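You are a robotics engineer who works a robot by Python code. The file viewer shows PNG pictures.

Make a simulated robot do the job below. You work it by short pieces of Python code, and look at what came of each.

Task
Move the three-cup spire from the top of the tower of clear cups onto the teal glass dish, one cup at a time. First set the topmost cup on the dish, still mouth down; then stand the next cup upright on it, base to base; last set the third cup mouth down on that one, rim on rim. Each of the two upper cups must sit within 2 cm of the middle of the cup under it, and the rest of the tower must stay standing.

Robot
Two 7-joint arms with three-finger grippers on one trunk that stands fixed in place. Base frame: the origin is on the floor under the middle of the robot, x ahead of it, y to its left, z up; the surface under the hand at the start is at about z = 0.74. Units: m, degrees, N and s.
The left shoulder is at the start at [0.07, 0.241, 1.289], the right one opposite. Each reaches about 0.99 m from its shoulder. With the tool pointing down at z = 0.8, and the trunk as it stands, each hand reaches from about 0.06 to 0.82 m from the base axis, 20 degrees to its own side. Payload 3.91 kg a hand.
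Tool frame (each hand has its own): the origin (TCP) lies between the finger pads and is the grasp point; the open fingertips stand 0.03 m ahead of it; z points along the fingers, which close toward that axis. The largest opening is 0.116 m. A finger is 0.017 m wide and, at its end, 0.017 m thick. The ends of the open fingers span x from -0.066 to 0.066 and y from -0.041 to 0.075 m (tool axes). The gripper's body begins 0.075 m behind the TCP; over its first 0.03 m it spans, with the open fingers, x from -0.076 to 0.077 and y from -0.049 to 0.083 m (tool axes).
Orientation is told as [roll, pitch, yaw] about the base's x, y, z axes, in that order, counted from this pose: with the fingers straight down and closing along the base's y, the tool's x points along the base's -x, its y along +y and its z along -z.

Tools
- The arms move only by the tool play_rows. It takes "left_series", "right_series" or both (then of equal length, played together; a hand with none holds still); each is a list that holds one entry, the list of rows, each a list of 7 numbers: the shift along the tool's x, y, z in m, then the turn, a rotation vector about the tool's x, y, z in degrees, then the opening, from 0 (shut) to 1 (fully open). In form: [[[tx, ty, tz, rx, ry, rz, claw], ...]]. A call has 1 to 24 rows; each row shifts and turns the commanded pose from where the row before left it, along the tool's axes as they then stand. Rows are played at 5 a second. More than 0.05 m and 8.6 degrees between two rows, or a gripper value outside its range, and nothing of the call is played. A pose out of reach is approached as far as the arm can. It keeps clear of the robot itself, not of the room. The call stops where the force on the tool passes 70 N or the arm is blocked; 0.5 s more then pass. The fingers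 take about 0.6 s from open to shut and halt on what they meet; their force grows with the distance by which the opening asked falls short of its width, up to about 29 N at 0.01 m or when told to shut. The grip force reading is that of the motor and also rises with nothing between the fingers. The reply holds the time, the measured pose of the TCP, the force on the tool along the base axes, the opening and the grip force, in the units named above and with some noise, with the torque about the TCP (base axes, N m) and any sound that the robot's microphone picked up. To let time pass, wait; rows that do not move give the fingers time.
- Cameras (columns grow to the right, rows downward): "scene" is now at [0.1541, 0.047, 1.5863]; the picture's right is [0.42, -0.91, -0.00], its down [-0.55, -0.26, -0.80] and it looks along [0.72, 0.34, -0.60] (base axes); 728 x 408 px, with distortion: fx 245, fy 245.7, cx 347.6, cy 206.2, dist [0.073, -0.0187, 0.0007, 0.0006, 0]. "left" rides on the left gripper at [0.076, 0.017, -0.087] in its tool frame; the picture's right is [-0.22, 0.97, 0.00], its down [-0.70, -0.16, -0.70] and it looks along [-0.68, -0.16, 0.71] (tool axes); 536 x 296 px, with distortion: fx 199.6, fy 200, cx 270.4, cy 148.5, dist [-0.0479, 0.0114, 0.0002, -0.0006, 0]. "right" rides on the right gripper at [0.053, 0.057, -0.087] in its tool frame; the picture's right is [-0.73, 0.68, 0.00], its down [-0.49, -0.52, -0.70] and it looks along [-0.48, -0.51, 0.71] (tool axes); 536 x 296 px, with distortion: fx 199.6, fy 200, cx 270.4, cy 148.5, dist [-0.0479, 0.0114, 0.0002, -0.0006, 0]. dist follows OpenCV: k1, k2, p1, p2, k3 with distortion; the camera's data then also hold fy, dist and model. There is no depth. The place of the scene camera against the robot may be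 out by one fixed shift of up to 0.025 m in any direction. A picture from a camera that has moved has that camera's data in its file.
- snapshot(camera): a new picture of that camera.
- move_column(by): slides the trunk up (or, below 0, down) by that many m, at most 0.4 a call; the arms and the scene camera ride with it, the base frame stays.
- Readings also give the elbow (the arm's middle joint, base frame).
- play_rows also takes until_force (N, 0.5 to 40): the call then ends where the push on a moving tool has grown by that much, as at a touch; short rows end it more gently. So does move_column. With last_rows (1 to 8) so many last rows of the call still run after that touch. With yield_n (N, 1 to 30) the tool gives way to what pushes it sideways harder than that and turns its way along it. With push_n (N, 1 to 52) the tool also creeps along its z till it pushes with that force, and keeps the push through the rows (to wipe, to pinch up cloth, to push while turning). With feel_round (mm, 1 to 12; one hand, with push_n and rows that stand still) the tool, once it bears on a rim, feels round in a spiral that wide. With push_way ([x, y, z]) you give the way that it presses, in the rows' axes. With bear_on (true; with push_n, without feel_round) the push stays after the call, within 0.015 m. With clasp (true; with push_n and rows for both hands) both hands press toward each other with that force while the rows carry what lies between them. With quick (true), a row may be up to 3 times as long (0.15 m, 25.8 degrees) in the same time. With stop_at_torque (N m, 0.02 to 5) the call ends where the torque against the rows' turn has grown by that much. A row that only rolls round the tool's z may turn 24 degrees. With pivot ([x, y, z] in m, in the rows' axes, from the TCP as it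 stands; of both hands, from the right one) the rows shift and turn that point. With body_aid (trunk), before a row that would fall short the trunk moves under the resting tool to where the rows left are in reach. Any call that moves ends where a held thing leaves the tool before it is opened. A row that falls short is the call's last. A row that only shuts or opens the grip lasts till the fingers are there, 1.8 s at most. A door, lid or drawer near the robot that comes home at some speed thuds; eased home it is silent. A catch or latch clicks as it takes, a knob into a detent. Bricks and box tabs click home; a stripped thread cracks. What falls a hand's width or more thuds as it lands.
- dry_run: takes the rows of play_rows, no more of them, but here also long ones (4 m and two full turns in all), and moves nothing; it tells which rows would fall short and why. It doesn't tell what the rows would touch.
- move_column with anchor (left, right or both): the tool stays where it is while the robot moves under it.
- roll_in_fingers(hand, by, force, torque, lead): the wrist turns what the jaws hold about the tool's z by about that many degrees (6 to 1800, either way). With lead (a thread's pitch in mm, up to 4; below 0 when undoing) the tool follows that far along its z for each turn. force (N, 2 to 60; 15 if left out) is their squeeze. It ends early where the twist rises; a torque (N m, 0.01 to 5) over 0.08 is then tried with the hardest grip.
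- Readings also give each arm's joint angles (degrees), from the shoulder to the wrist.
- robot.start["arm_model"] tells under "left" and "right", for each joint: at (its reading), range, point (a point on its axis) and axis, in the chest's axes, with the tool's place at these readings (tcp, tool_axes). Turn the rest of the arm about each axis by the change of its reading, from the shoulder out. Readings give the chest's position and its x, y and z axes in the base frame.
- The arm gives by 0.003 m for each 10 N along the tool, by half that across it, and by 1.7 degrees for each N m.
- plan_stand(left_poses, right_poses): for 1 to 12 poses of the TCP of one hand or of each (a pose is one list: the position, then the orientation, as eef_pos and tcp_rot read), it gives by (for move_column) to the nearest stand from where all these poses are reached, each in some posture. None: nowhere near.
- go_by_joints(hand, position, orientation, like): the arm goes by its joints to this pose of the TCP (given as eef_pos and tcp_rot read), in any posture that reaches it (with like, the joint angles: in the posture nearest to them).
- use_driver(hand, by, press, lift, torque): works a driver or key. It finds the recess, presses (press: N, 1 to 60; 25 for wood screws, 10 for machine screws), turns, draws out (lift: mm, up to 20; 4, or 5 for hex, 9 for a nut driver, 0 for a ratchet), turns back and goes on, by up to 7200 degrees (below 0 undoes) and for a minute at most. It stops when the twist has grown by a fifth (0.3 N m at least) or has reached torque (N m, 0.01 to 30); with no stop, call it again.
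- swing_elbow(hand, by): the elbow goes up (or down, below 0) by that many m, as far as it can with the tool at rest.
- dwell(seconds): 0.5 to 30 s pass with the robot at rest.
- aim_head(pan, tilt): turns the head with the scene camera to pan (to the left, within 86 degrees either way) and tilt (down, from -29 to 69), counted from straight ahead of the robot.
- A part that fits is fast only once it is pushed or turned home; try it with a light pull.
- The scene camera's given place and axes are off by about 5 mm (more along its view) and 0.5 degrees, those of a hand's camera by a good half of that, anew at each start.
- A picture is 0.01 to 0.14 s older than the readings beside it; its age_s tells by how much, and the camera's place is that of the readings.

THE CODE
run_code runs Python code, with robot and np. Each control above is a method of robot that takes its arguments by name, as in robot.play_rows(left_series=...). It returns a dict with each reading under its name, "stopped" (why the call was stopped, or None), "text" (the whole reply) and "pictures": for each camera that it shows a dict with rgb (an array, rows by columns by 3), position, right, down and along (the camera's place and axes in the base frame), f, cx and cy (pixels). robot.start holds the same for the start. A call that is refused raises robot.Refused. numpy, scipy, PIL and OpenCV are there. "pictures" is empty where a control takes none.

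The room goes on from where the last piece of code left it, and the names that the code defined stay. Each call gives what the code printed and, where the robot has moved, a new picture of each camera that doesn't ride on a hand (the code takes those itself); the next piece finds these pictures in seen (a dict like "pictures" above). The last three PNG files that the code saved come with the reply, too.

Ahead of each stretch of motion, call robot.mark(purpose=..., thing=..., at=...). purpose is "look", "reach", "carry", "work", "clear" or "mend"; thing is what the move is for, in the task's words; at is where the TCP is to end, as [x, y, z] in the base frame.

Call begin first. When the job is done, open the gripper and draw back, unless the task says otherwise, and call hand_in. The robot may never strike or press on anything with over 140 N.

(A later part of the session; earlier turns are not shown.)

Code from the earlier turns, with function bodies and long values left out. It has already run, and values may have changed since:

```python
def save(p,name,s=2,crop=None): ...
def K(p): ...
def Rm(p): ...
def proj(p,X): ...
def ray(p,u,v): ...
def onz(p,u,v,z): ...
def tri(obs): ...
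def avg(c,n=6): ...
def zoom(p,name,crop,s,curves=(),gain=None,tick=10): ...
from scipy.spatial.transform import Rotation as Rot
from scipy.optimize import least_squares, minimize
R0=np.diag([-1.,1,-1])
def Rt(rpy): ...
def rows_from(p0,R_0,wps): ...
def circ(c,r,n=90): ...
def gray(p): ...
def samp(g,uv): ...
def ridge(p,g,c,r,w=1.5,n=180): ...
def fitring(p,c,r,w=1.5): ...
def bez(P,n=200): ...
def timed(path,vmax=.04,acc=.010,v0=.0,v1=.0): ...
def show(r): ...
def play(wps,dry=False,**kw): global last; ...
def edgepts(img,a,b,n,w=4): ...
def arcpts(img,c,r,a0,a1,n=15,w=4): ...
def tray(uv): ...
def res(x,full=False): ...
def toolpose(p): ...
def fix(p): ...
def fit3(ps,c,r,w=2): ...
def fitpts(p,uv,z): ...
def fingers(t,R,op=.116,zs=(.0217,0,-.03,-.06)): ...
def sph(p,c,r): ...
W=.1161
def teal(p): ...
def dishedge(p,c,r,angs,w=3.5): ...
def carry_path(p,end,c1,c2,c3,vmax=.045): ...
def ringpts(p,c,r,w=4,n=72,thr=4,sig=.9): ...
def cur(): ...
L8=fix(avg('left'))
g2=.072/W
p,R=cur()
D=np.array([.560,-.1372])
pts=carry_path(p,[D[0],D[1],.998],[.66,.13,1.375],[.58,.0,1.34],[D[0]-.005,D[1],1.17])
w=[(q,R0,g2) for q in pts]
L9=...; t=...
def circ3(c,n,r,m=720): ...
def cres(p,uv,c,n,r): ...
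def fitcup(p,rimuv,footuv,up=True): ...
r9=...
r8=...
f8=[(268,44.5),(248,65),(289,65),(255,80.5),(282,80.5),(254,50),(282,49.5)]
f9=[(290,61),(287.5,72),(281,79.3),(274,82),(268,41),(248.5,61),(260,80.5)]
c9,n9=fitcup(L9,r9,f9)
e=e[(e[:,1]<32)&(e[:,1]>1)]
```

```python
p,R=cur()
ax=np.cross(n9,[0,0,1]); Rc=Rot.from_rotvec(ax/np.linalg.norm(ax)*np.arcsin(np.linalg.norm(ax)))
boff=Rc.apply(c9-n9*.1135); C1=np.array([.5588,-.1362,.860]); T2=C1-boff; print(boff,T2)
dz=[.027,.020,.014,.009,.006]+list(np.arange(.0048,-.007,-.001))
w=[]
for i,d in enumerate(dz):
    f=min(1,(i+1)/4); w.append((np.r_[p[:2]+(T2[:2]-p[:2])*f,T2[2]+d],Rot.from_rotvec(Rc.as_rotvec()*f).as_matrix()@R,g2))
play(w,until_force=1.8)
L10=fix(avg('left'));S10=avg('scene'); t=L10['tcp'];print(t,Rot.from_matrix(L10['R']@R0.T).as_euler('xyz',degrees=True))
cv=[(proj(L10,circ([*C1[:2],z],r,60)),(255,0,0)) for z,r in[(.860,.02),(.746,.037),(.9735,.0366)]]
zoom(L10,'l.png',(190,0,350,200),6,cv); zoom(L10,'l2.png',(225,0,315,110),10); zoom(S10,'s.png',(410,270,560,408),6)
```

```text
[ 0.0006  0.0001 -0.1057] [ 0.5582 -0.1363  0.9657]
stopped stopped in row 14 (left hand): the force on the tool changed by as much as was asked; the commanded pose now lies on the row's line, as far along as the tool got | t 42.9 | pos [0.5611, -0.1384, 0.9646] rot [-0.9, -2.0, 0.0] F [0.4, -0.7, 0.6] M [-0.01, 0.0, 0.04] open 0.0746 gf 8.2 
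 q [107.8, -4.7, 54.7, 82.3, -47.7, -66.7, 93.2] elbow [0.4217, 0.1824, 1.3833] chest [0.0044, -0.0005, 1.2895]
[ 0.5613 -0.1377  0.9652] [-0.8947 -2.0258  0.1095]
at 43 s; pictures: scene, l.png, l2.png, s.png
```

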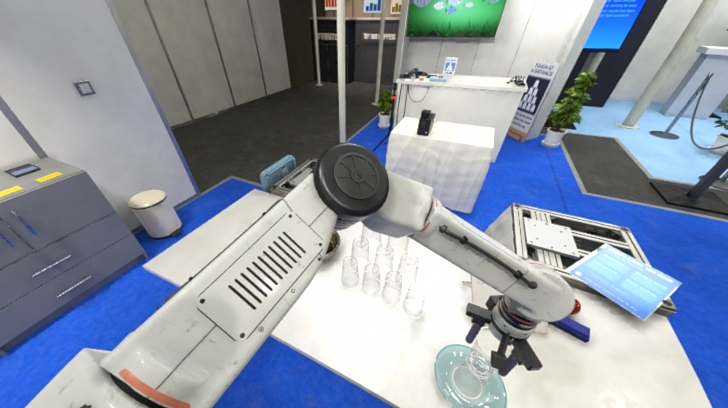

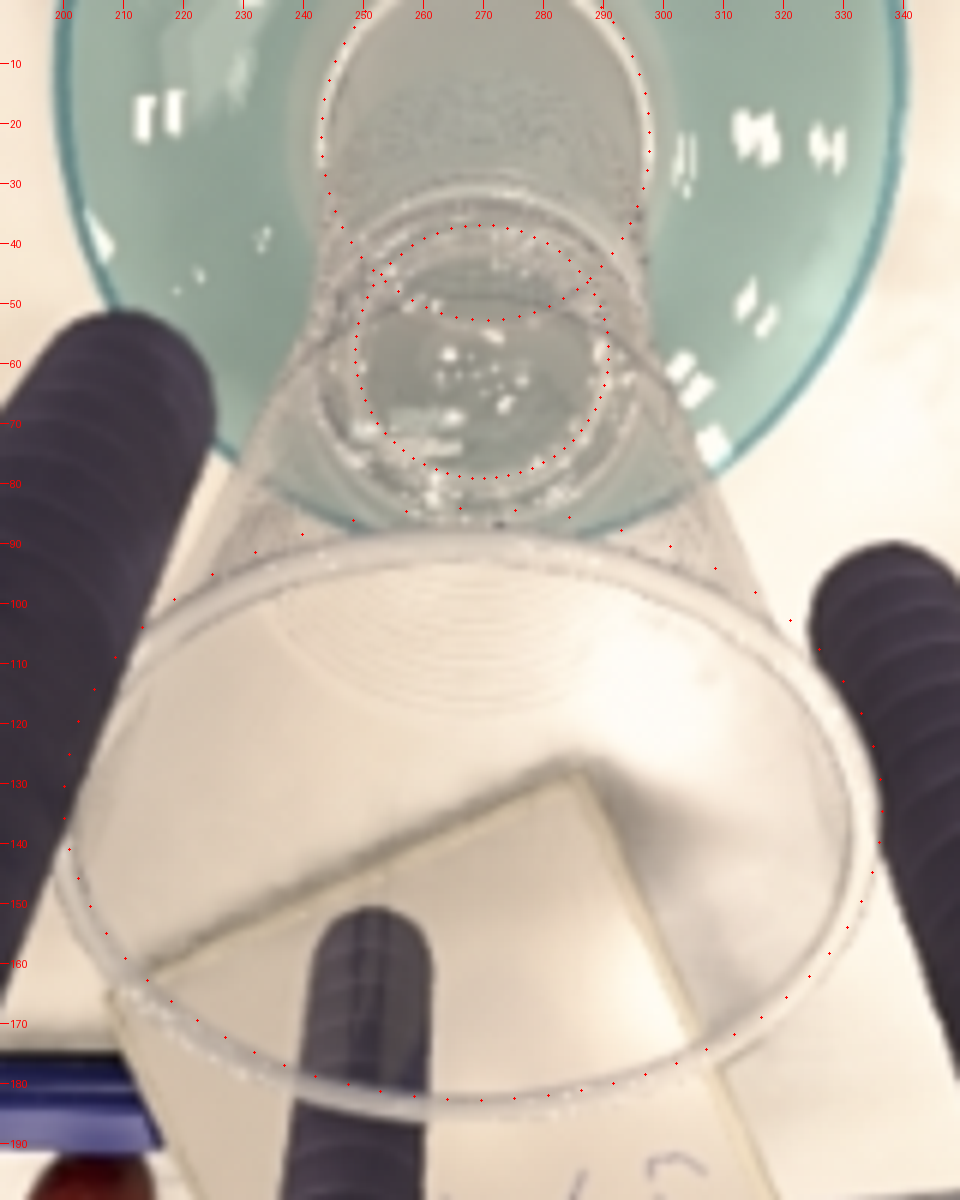

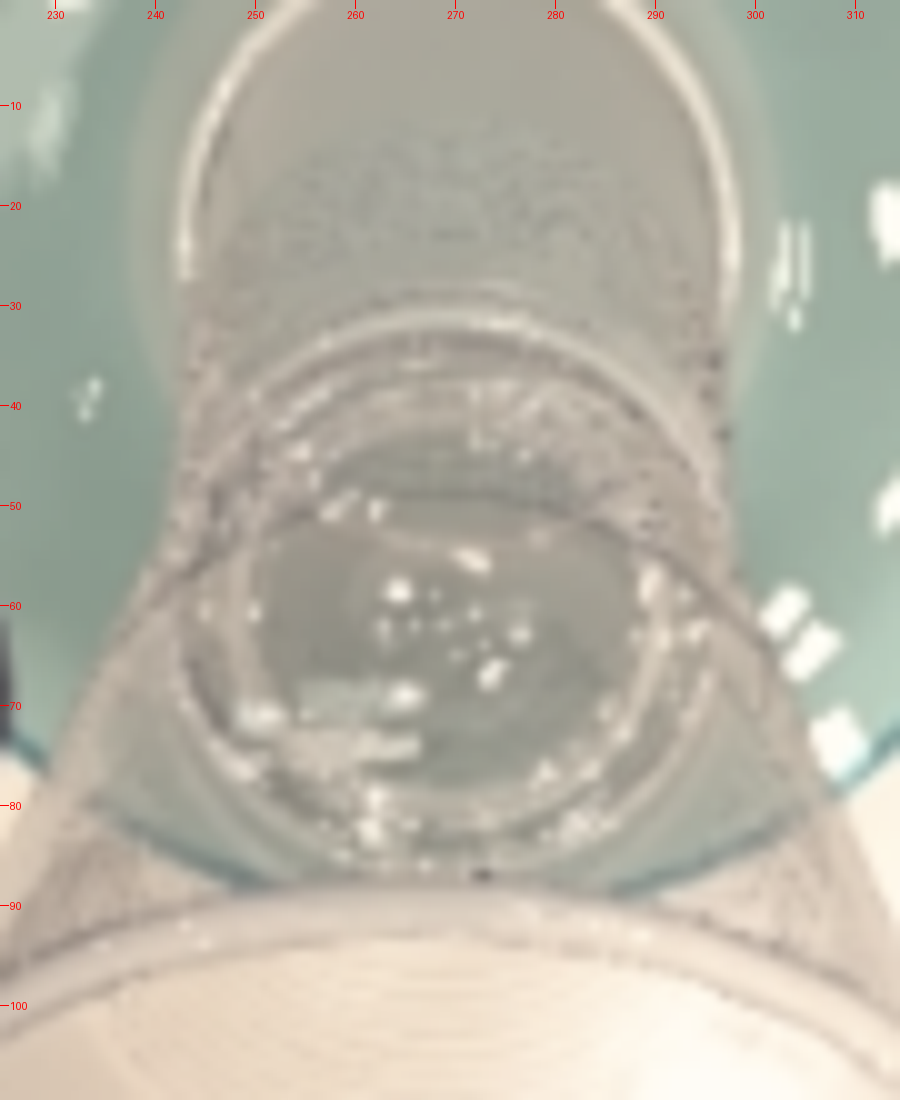

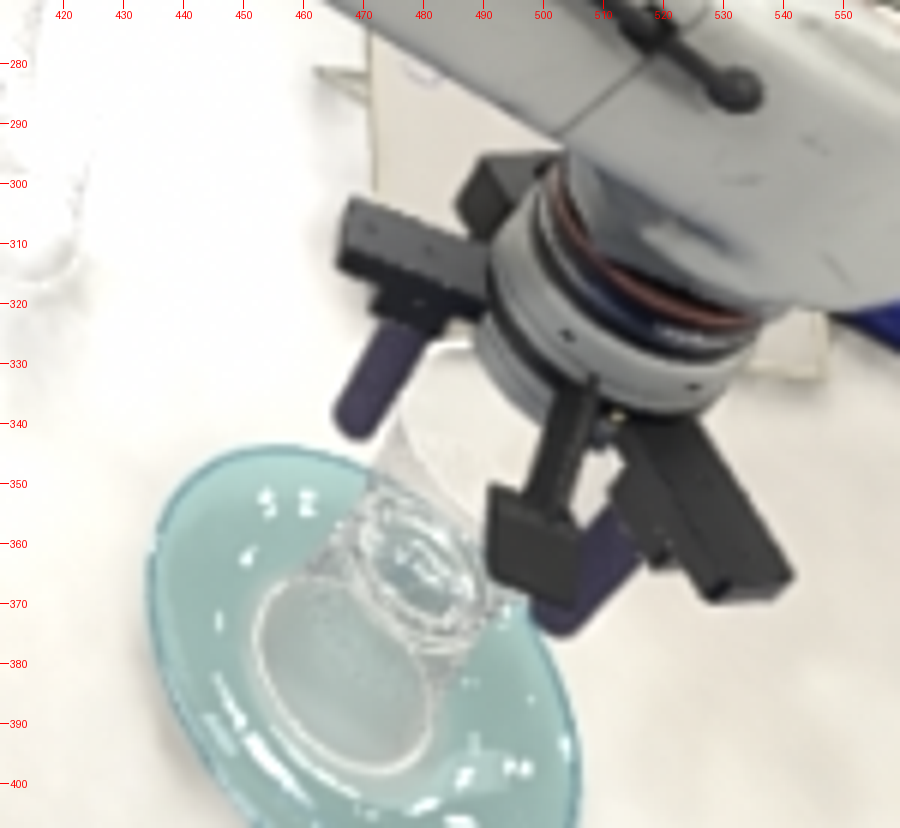

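```python
p,R=cur(); P2=p.copy()
robot.mark(purpose='clear',thing='second cup, now on the first',at=[float(p[0]),float(p[1]),1.035])
pts,fr=timed(bez([p,[p[0],p[1],1.035]]),vmax=.03,acc=.008)
rv=Rot.from_matrix(R0@R.T).as_rotvec()
w=[(p,R,o/W) for o in(.076,.081,.089,.098)]+[(q,Rot.from_rotvec(rv*f).as_matrix()@R,.106/W) for q,f in zip(pts,fr)]
play(w)
L11=fix(avg('left')); print(L11['tcp'],Rot.from_matrix(L11['R']@R0.T).as_euler('xyz',degrees=True))
cv=[(proj(L11,circ([.5605,-.137,z],r,60)),(255,0,0)) for z,r in[(.860,.02),(.746,.037),(.9735,.0366)]]
zoom(L11,'l0.png',(190,0,350,160),6,cv)
p,R=cur()
path=bez([p,[p[0],p[1],1.15],[.57,-.03,1.28],[.65,.11,1.31],[.7205,.191,1.31],[.7205,.191,1.237]])
pts,fr=timed(path,vmax=.047,acc=.010); print(len(pts)); print(np.c_[pts,np.linalg.norm(pts[:,:2]-[.7205,.191],axis=1)])
w=[(q,R0,.106/W) for q,f in zip(pts,fr)]; t=play(w,dry=True); print(t)
```

```text
stopped None | t 45.9 | pos [0.5599, -0.1375, 1.0347] rot [0.0, -0.1, 0.1] F [-0.8, 0.0, -0.4] M [0.0, -0.02, -0.02] open 0.1059 gf 0.0 
 q [113.3, -3.1, 58.4, 82.3, -38.7, -75.1, 92.8] elbow [0.4158, 0.1908, 1.419] chest [0.0054, -0.0007, 1.2882]
[ 0.56   -0.1376  1.0343] [ 0.2579 -0.1446  0.0579]
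16
[[ 0.56   -0.1375  1.0399  0.3656]
 [ 0.5602 -0.1363  1.0551  0.3644]
 [ 0.5609 -0.1315  1.0796  0.3598]
 [ 0.5631 -0.12    1.1122  0.3486]
 [ 0.5682 -0.099   1.1505  0.3276]
 [ 0.5767 -0.0711  1.1864  0.299 ]
 [ 0.5883 -0.0389  1.2175  0.2651]
 [ 0.6031 -0.0035  1.2435  0.2272]
 [ 0.6208  0.0339  1.2642  0.186 ]
 [ 0.6413  0.0726  1.2792  0.1424]
 [ 0.6645  0.1118  1.2876  0.097 ]
 [ 0.6885  0.1485  1.2868  0.0532]
 [ 0.7076  0.1749  1.2756  0.0206]
 [ 0.7178  0.1878  1.2572  0.0041]
 [ 0.7203  0.1908  1.2426  0.0003]
 [ 0.7205  0.191   1.237   0.    ]]
every row is in reach
at 46 s; pictures: scene, l0.png
```

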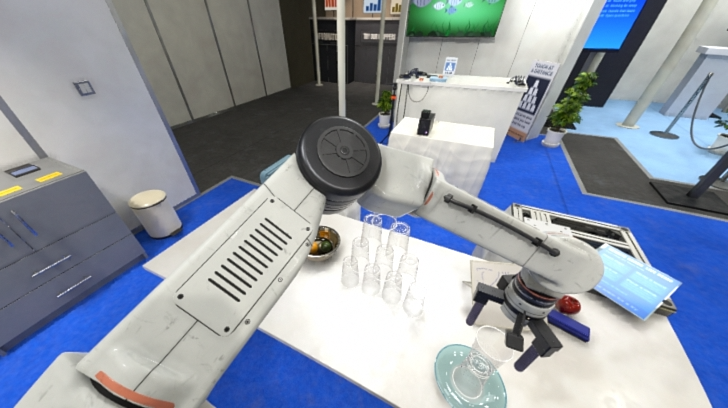

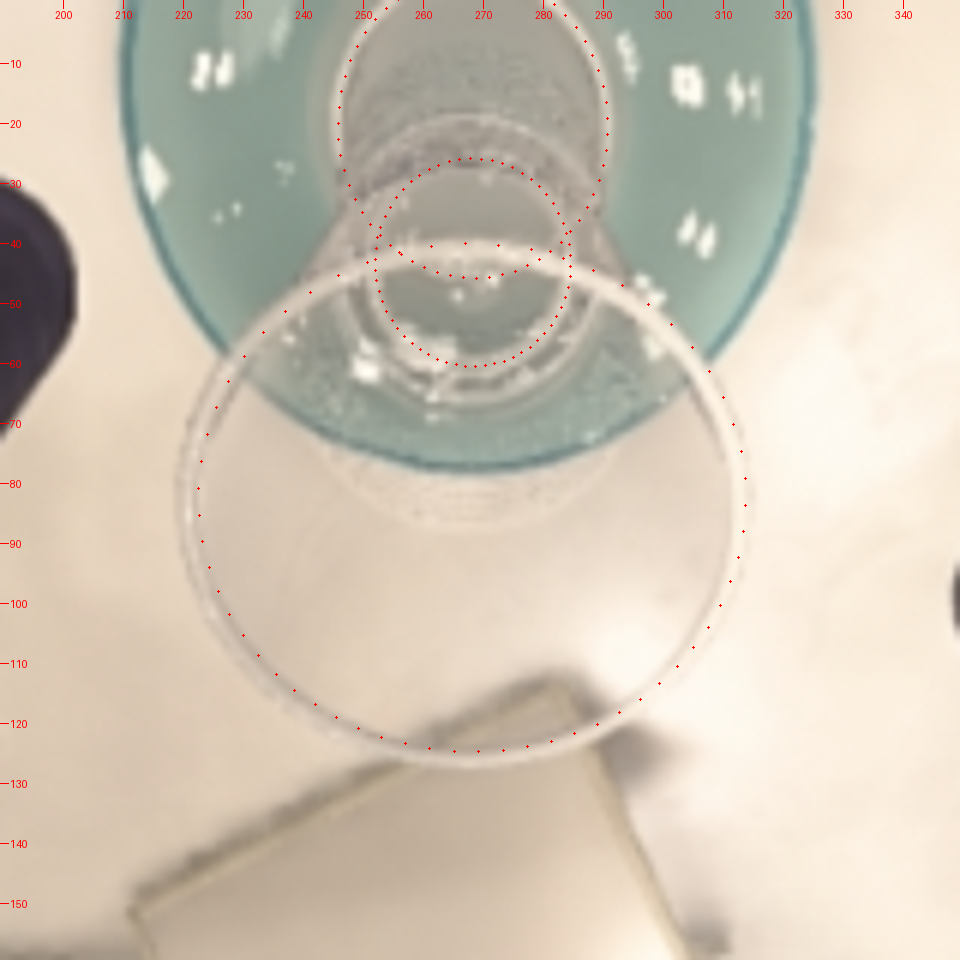

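```python
robot.mark(purpose='reach',thing='third cup of the spire (mouth down)',at=[.7205,.191,1.18])
path=bez([p,[p[0],p[1],1.15],[.57,-.03,1.28],[.65,.11,1.31],[.7205,.191,1.32],[.7205,.191,1.218]])
pts,fr=timed(path,vmax=.047,acc=.009)
w=[(q,R0,.106/W) for q,f in zip(pts,fr)]
play(w)
L12=fix(avg('left'));S12=avg('scene'); print(L12['tcp'],Rot.from_matrix(L12['R']@R0.T).as_euler('xyz',degrees=True))
cv=[(proj(L12,circ([.7205,.191,z],r,60)),(255,0,0)) for z,r in[(1.2015,.02),(1.087,.037)]]
zoom(L12,'l.png',(200,0,340,170),7,cv); zoom(S12,'s.png',(340,100,460,325),4)
```

```text
stopped None | t 50.5 | pos [0.7198, 0.1901, 1.2172] rot [-0.3, 0.0, 0.1] F [0.6, 0.4, -0.1] M [0.01, -0.02, 0.02] open 0.1059 gf 0.1 
 q [120.4, 27.0, 60.2, 68.6, -26.6, -105.1, 66.9] elbow [0.3757, 0.3851, 1.4468] chest [0.0053, 0.0018, 1.2893]
[0.7191 0.1908 1.2191] [-0.1296 -0.035   0.068 ]
at 51 s; pictures: scene, l.png, s.png
```

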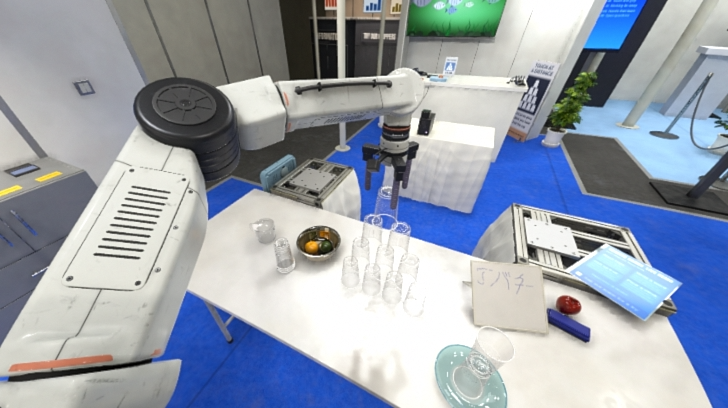

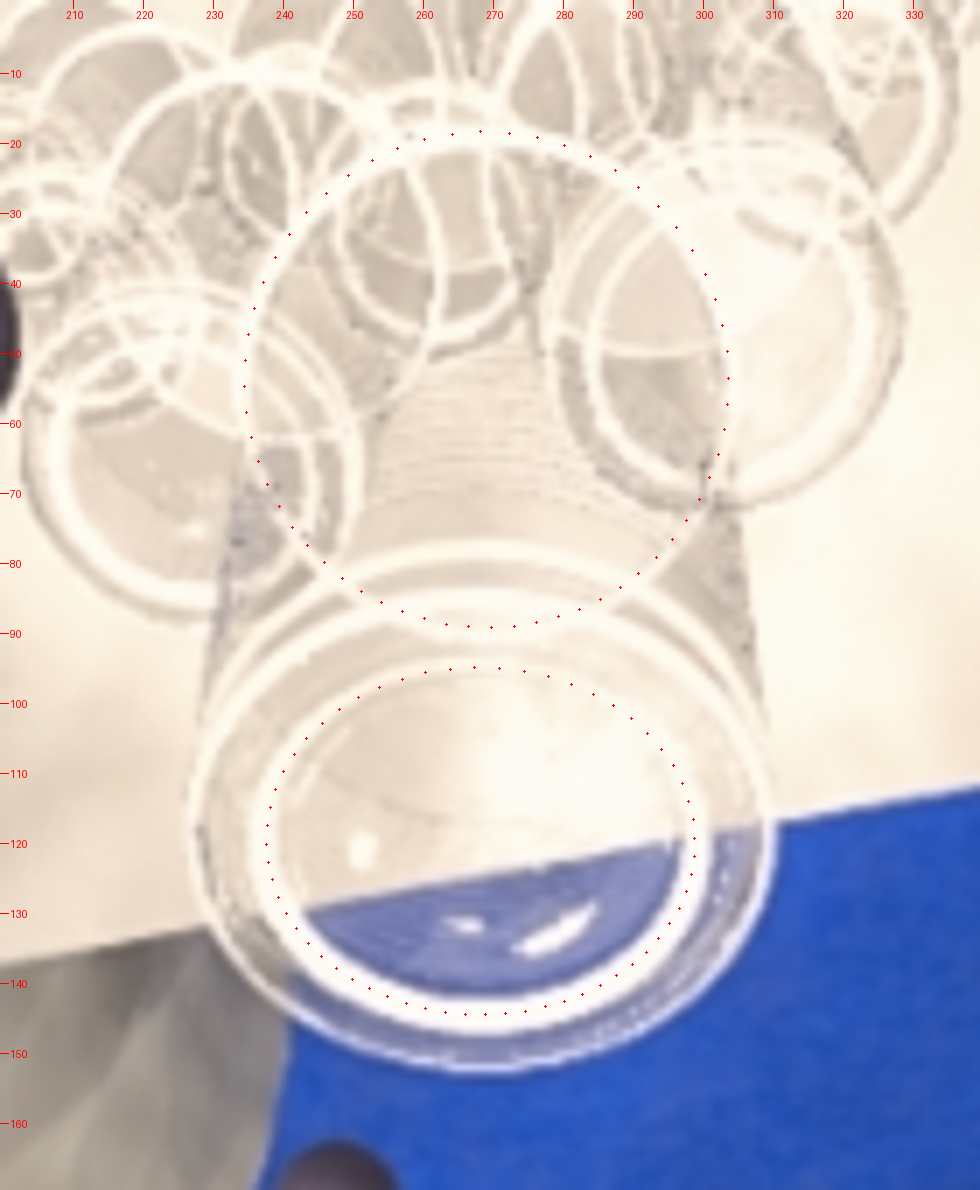

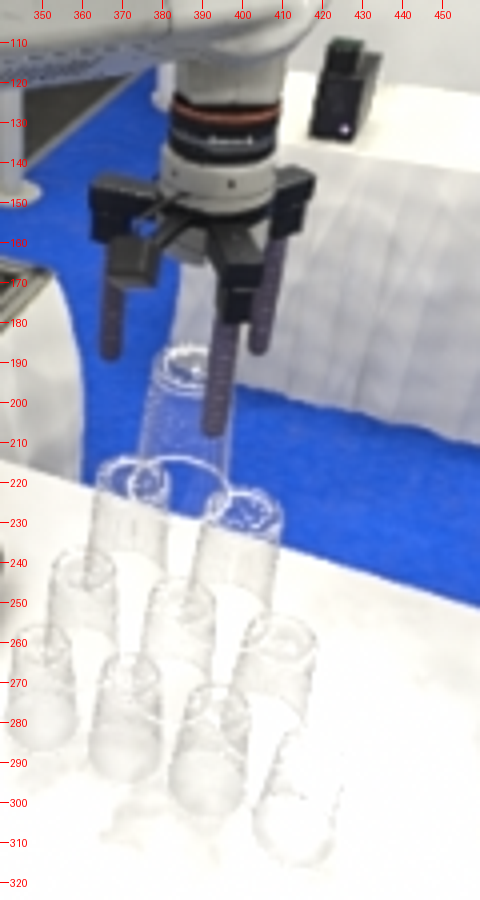

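```python
p,R=cur()
G3=np.array([.7202,.1908,1.1805])
pts,fr=timed(bez([p,G3]),vmax=.015,acc=.006)
w=[(q,R0,(.106+(.074-.106)*(i+1)/len(pts))/W) for i,q in enumerate(pts)]+[(G3,R0,o/W) for o in(.068,.064,.0605,.0567,.0567,.0567)]
play(w)
L13=fix(avg('left'));S13=avg('scene'); t=L13['tcp'];print(t,Rot.from_matrix(L13['R']@R0.T).as_euler('xyz',degrees=True))
cv=[(proj(L13,circ(t+[0,0,z],r,60)),(255,0,0)) for z,r in[(.0215,.02),(-.093,.0368)]]
zoom(L13,'l.png',(120,0,420,240),4,cv); zoom(S13,'s.png',(340,100,460,325),4)
```

```text
stopped None | t 53.5 | pos [0.7207, 0.191, 1.1789] rot [0.4, -0.1, 0.1] F [0.4, 0.0, 0.1] M [0.02, -0.01, 0.01] open 0.0595 gf 7.2 
 q [118.4, 27.3, 58.5, 70.6, -30.1, -100.1, 65.4] elbow [0.38, 0.3871, 1.4397] chest [0.0053, 0.0019, 1.2893]
[0.7216 0.193  1.1802] [ 0.344  -0.1173  0.1061]
at 54 s; pictures: scene, l.png, s.png
```

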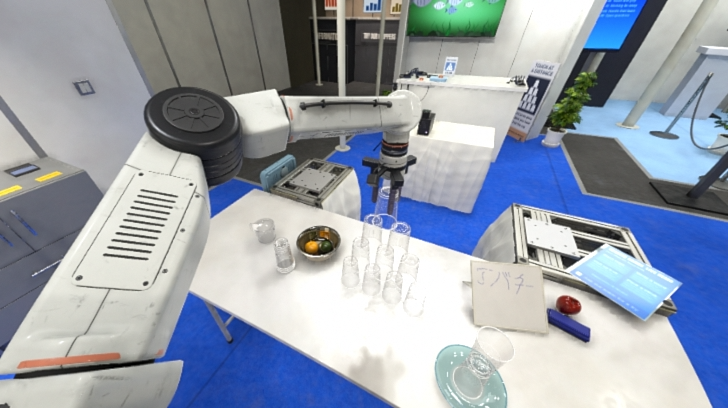

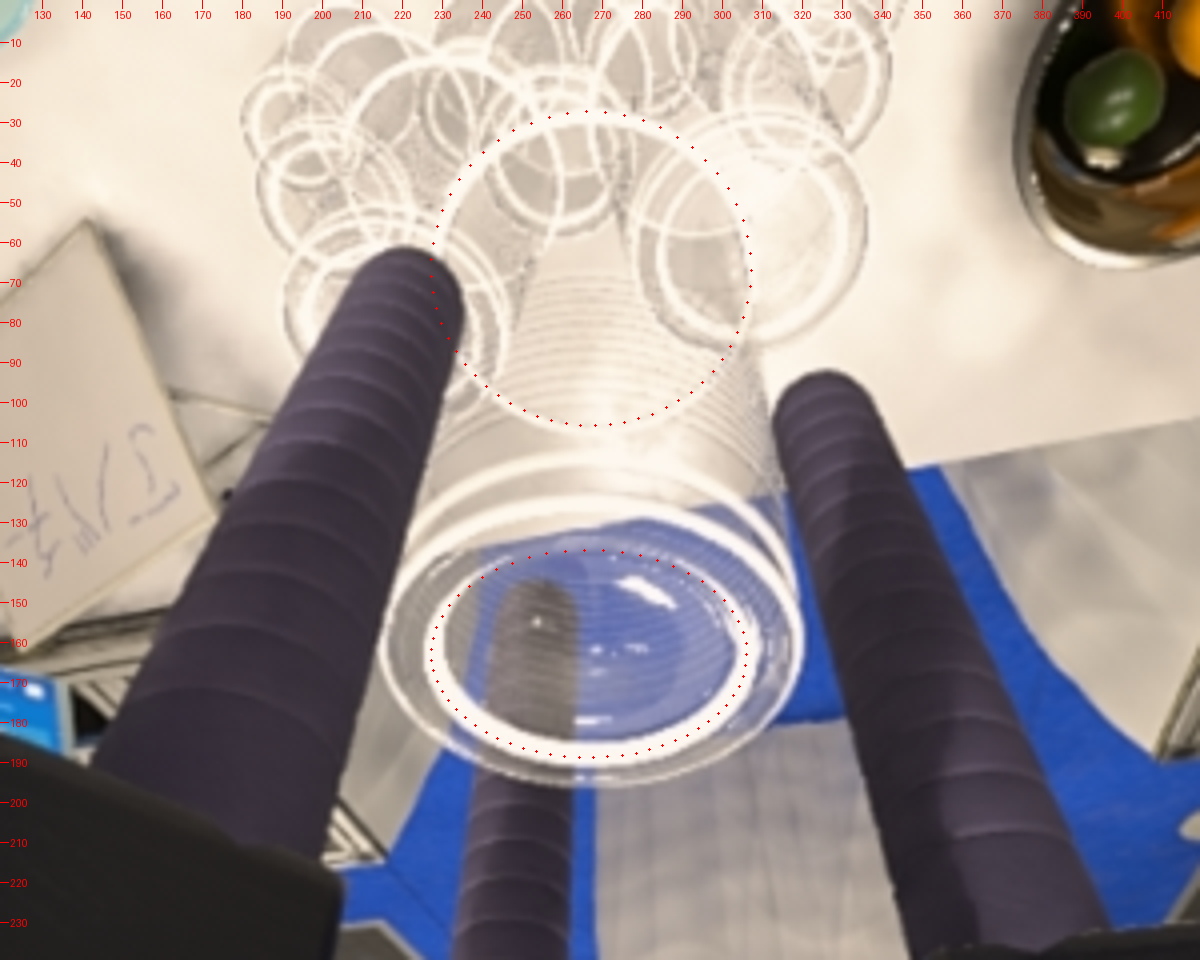

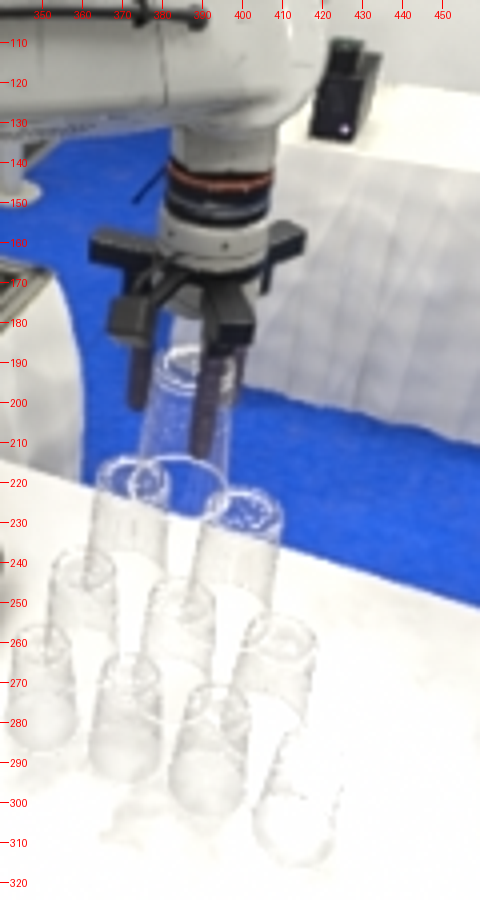

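```python
g3=.0567/W
p,R=cur(); D=np.array([.561,-.138])
pts=carry_path(p,[D[0],D[1],1.10],[.66,.13,1.25],[.58,-.04,1.24],[D[0],D[1],1.19],vmax=.042); print(len(pts)); print(np.c_[pts,np.linalg.norm(pts[:,:2]-p[:2],axis=1)])
w=[(q,R0,g3) for q in pts]; w[0]=(pts[0],R,g3); w[1]=(pts[1],R,g3); t=play(w,dry=True); print(t)
if t.startswith('every'):
    robot.mark(purpose='carry',thing='third cup, mouth down, onto the second cup rim on rim',at=[.561,-.138,1.068])
    play(w)
    L14=fix(avg('left'));S14=avg('scene'); t=L14['tcp'];print(t,Rot.from_matrix(L14['R']@R0.T).as_euler('xyz',degrees=True))
    cv=[(proj(L14,circ(t+[0,0,z],r,60)),(255,0,0)) for z,r in[(.0215,.02),(-.093,.0368)]]+[(proj(L14,circ([*D,z],r,60)),(0,0,255)) for z,r in[(.9738,.0368),(.746,.0368)]]
    zoom(L14,'l.png',(190,0,350,200),6,cv); zoom(L14,'l2.png',(220,0,320,120),10,gain=(120,245)); zoom(S14,'s.png',(410,250,580,408),6)
```

```text
18
[[ 0.7216  0.193   1.1822  0.    ]
 [ 0.7216  0.193   1.1872  0.    ]
 [ 0.7216  0.193   1.1966  0.    ]
 [ 0.7177  0.1886  1.2119  0.0059]
 [ 0.7054  0.1726  1.2247  0.0261]
 [ 0.6882  0.1473  1.2321  0.0566]
 [ 0.6682  0.1146  1.2351  0.0948]
 [ 0.6487  0.0794  1.2343  0.135 ]
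 [ 0.6305  0.0437  1.2304  0.1749]
 [ 0.6137  0.0077  1.2236  0.2144]
 [ 0.5983 -0.028   1.2135  0.2531]
 [ 0.5845 -0.0631  1.1992  0.2904]
 [ 0.5732 -0.0954  1.1794  0.3244]
 [ 0.5659 -0.1188  1.1565  0.3485]
 [ 0.5625 -0.1317  1.1339  0.3616]
 [ 0.5613 -0.1367  1.1158  0.3666]
 [ 0.561  -0.1379  1.1043  0.3678]
 [ 0.561  -0.138   1.1     0.3679]]
every row is in reach
stopped None | t 58.1 | pos [0.5597, -0.14, 1.1004] rot [-0.3, 0.0, -0.1] F [-0.2, -0.8, 0.7] M [0.04, 0.0, 0.0] open 0.0595 gf 6.4 
 q [118.1, -1.7, 61.9, 81.8, -32.2, -81.4, 93.0] elbow [0.4019, 0.2035, 1.4508] chest [0.0044, -0.001, 1.2888]
[ 0.5604 -0.1392  1.1006] [-0.3112  0.2488 -0.0583]
at 58 s; pictures: scene, l.png, l2.png, s.png
```

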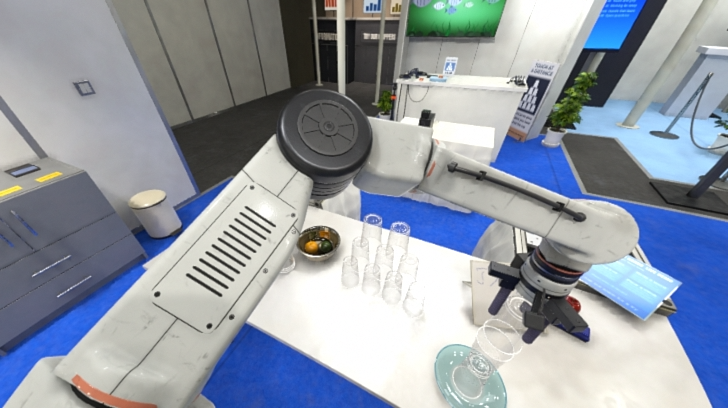

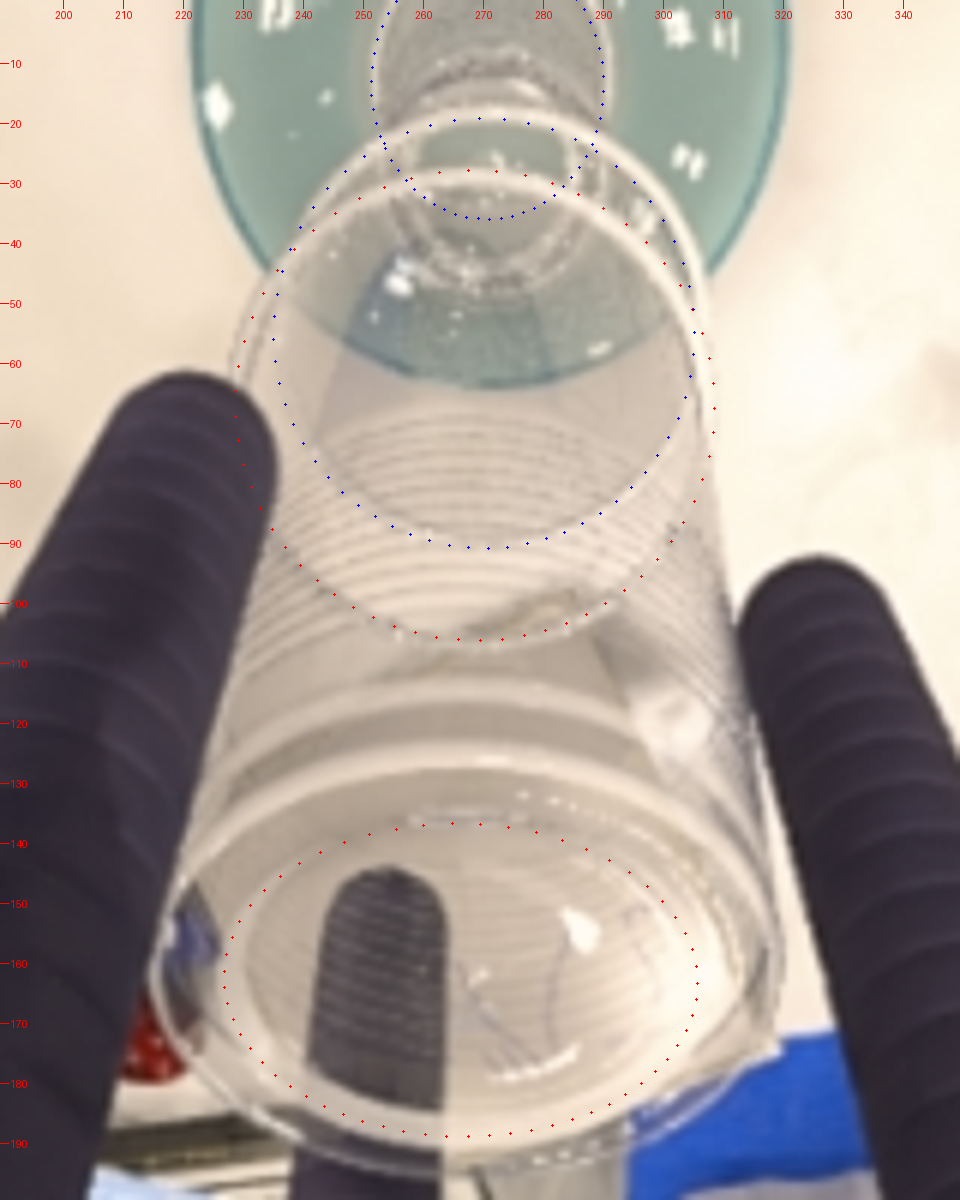

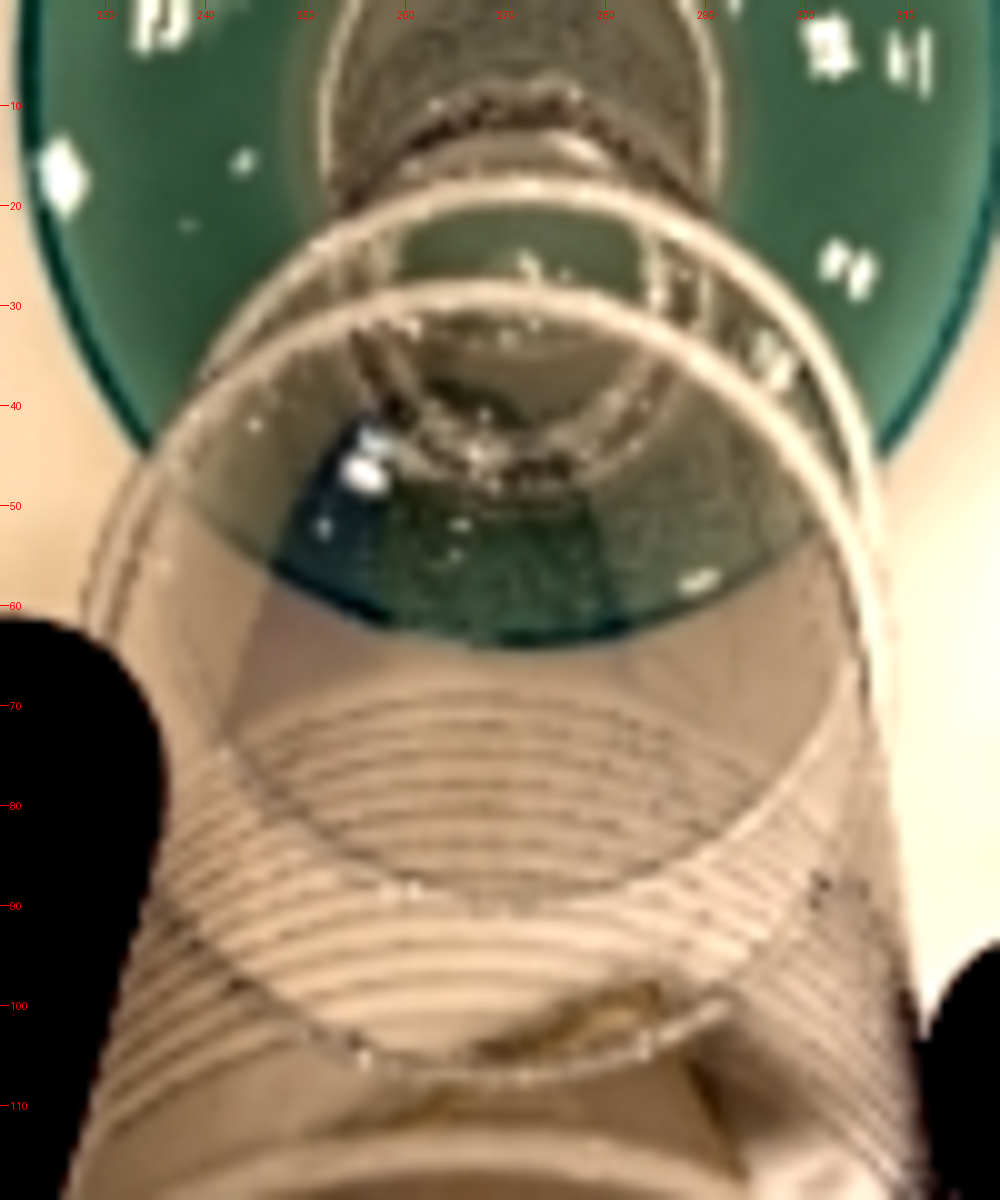

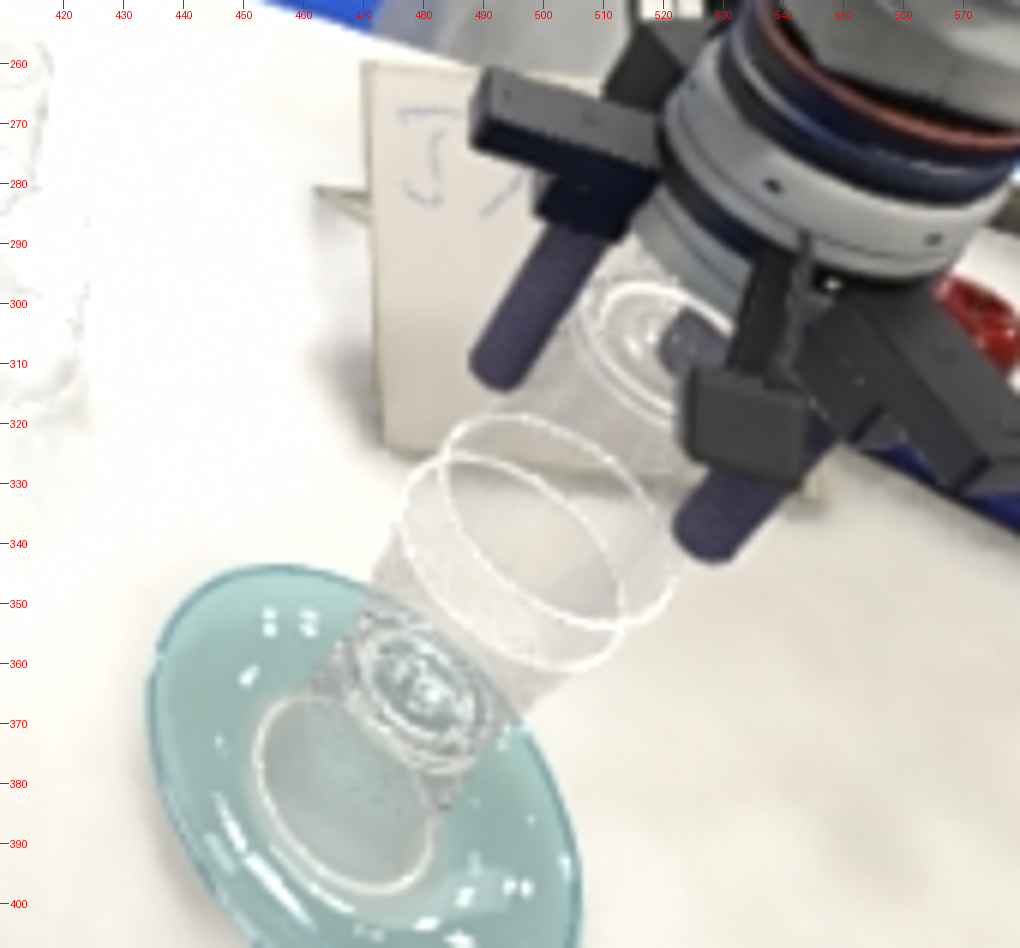

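```python
t=L14['tcp']
held=[(268,28.5),(250,33),(238,43),(230.5,57),(285,32.5),(298,42.5),(305,54),(270,106.8),(256,104.7),(286,103.3),(243,97.5)]
low=[(272,18),(258,20.7),(246,30),(285,20.7),(297,30),(304,42),(300,74.5),(290,84),(271,89.7),(256,87),(244,76)]
zh=t[2]-.0925; zl=.9738
xh,_=fitpts(L14,held,zh); xl,_=fitpts(L14,low,zl); print(xh,xl,xl-xh)
eh=ringpts(L14,[*xh[:2],zh],xh[2],w=1.5,thr=10,n=120); el=ringpts(L14,[*xl[:2],zl],xl[2],w=1.5,thr=10,n=120)
eh=np.vstack([eh[eh[:,1]<44],held[3:4],held[7:]]); el=np.vstack([el[el[:,1]<40],low[6:]])
xh,s1=fitpts(L14,eh,zh); xl,s2=fitpts(L14,el,zl); print(xh,s1,xl,s2,xl-xh)
for zz,(u,v) in((zh,(502.5,337.5)),(zl,(494.5,343.3))):
    print('scene',fitring(S14,onz(S14,u,v,zz),.037))
print('held rel',xh[:2]-t[:2])
```

```text
[ 0.5609 -0.1394  0.0366] [ 0.5602 -0.1367  0.0365] [-0.0007  0.0027 -0.0001]
[ 0.5609 -0.1396  0.0366] 0.00017207970147231147 [ 0.5604 -0.1364  0.0366] 0.00026280321710148115 [-0.0005  0.0032 -0.    ]
scene (array([ 0.5563, -0.1488,  0.0372]), np.float64(13.428275804913149))
scene (array([ 0.5558, -0.145 ,  0.0376]), np.float64(10.649417549774208))
held rel [ 0.0005 -0.0004]
at 58 s; pictures: none, as the robot has not moved
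```

```python
p,R=cur()
T3=np.array([p[0]-.0005,p[1]+.0032,1.0735])
pts,fr=timed(bez([p,[T3[0],T3[1],1.085],T3]),vmax=.01,acc=.005)
play([(q,R,g3) for q in pts])
L15=fix(avg('left'));S15=avg('scene'); t=L15['tcp'];print(t,Rot.from_matrix(L15['R']@R0.T).as_euler('xyz',degrees=True))
zoom(L15,'l2.png',(220,0,320,120),10,gain=(120,245)); zoom(S15,'s.png',(440,290,550,408),9,gain=(150,255))
xh,_=fitpts(L15,eh,t[2]-.0925); print('held',xh)
for P in (L14,L15):
    e=ringpts(P,[.560,-.1365,.746],.037,w=2.5,thr=8,n=120); e=e[(e[:,1]<20)&(e[:,1]>1)]
    X=np.array([onz(P,u,v,.746) for u,v in e])[:,:2]; s=least_squares(lambda x:np.linalg.norm(X-x,axis=1)-.0372,[.56,-.137]); print('cup1 rim',len(e),s.x)
```

```text
stopped None | t 59.4 | pos [0.5578, -0.136, 1.0732] rot [-0.3, 0.1, 0.0] F [0.2, 0.7, -0.4] M [0.01, 0.0, 0.0] open 0.0595 gf 6.6 
 q [116.7, -2.0, 60.0, 82.7, -34.5, -78.1, 92.3] elbow [0.4058, 0.2021, 1.4402] chest [0.0045, -0.0011, 1.2888]
[ 0.5596 -0.1374  1.0735] [-0.2426  0.241  -0.0952]
held [ 0.5601 -0.1377  0.0366]
cup1 rim 31 [ 0.5596 -0.1362]
cup1 rim 32 [ 0.56   -0.1375]
at 59 s; pictures: scene, l2.png, s.png
```

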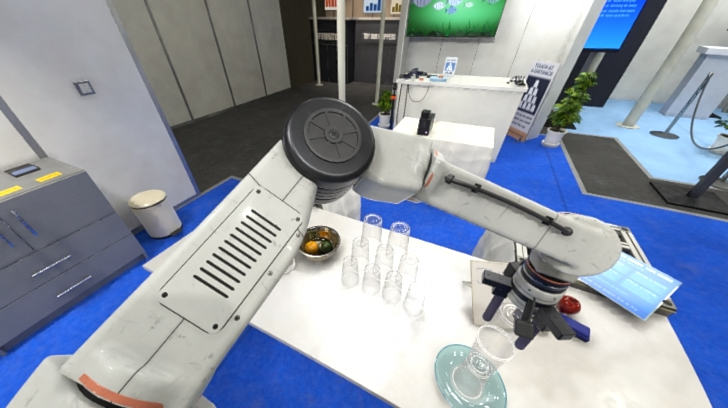

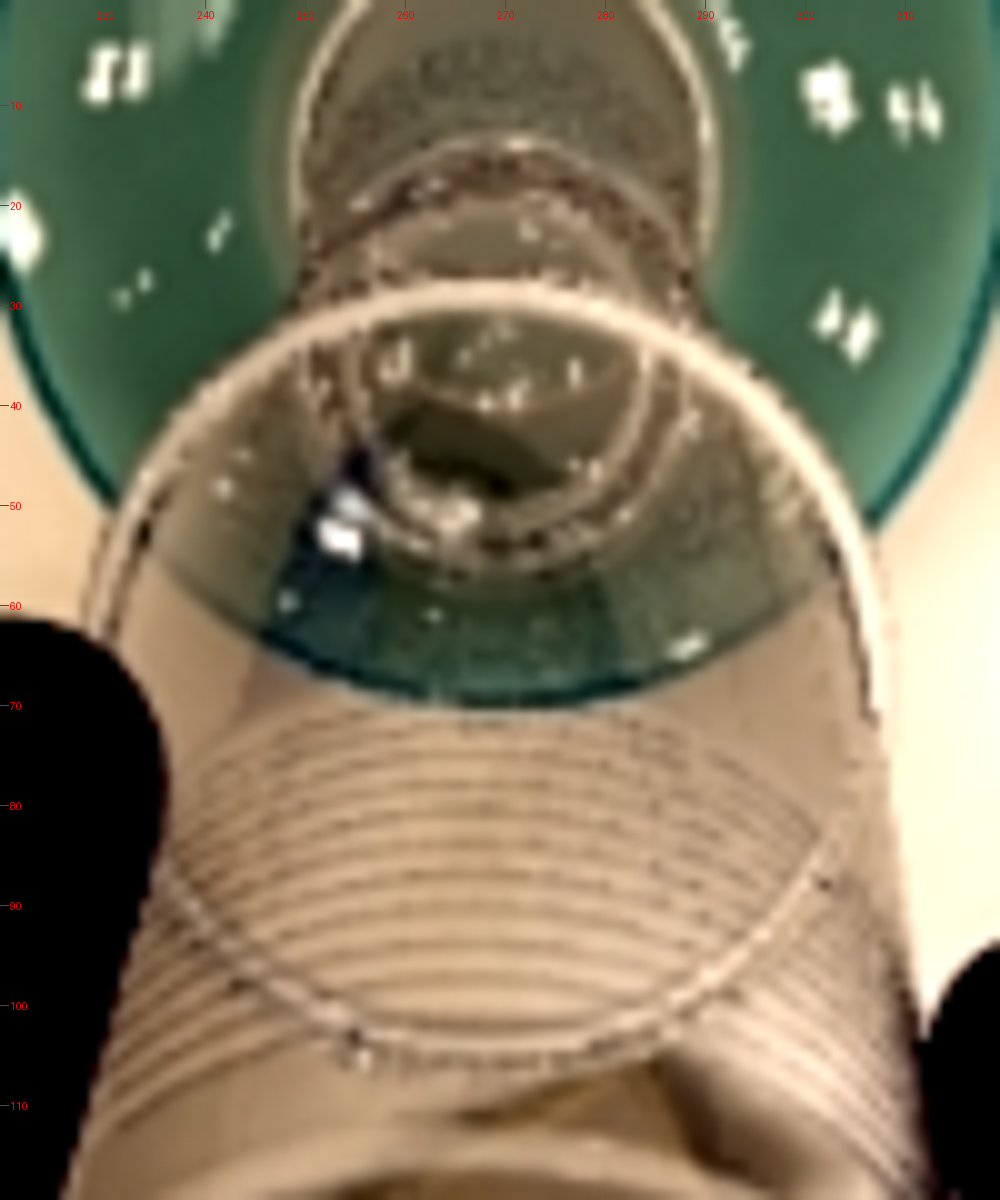

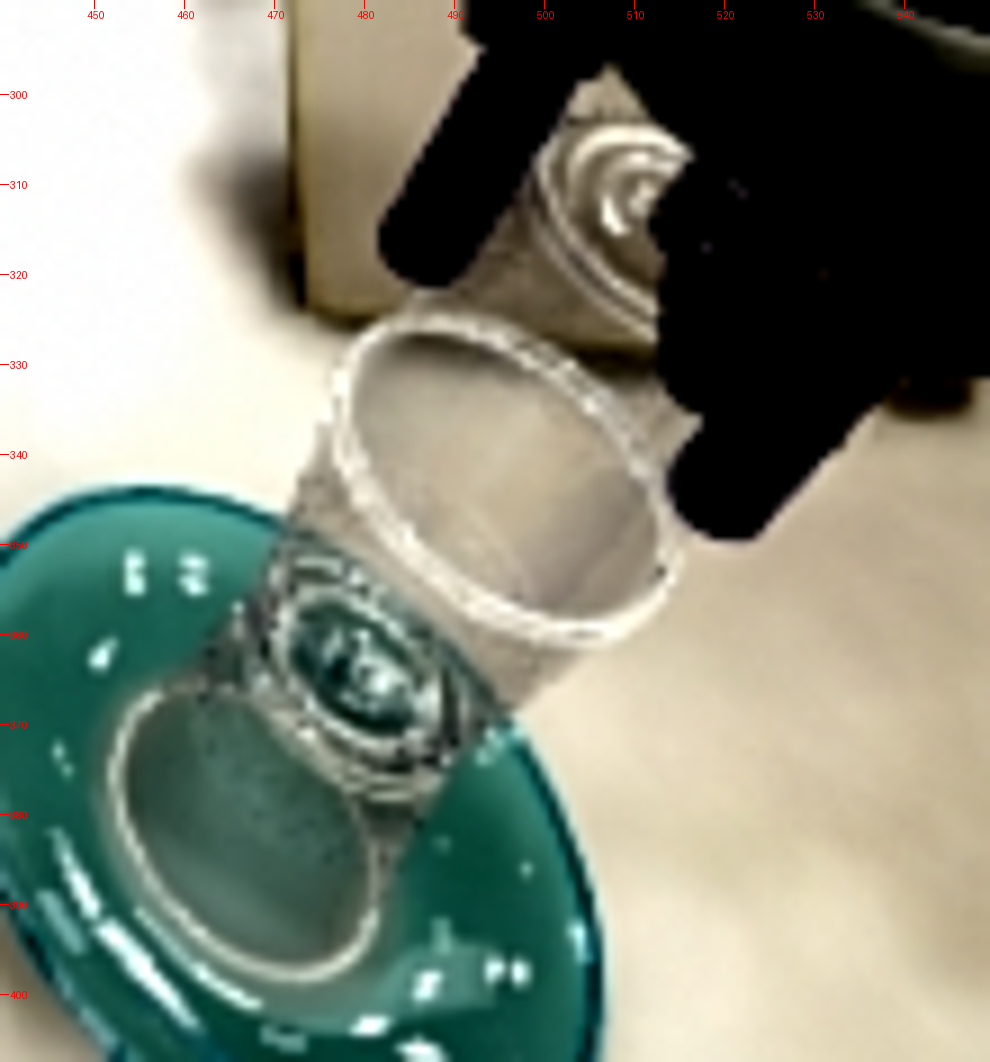

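```python
p,R=cur()
dz=[.0015,.003]+list(np.arange(.0038,.0135,.0008))
play([(p+[.0005*min(1,(i+1)/2),0,-d],R,g3) for i,d in enumerate(dz)],until_force=1.6)
L16=fix(avg('left'));S16=avg('scene'); t=L16['tcp'];print(t)
zoom(L16,'l2.png',(200,0,340,200),6,gain=(100,250)); zoom(S16,'s.png',(440,290,550,408),9,gain=(130,255))
```

```text
stopped stopped in row 10 (left hand): the force on the tool changed by as much as was asked; the commanded pose now lies on the row's line, as far along as the tool got | t 61.9 | pos [0.5595, -0.1351, 1.0671] rot [-0.2, 0.0, -0.1] F [0.4, 0.2, 0.4] M [0.06, -0.02, 0.03] open 0.0595 gf 6.9 
 q [115.8, -1.9, 60.2, 82.8, -35.7, -78.0, 92.7] elbow [0.4119, 0.2023, 1.4336] chest [0.0043, -0.001, 1.2888]
[ 0.5587 -0.1356  1.0673]
at 62 s; pictures: scene, l2.png, s.png
```

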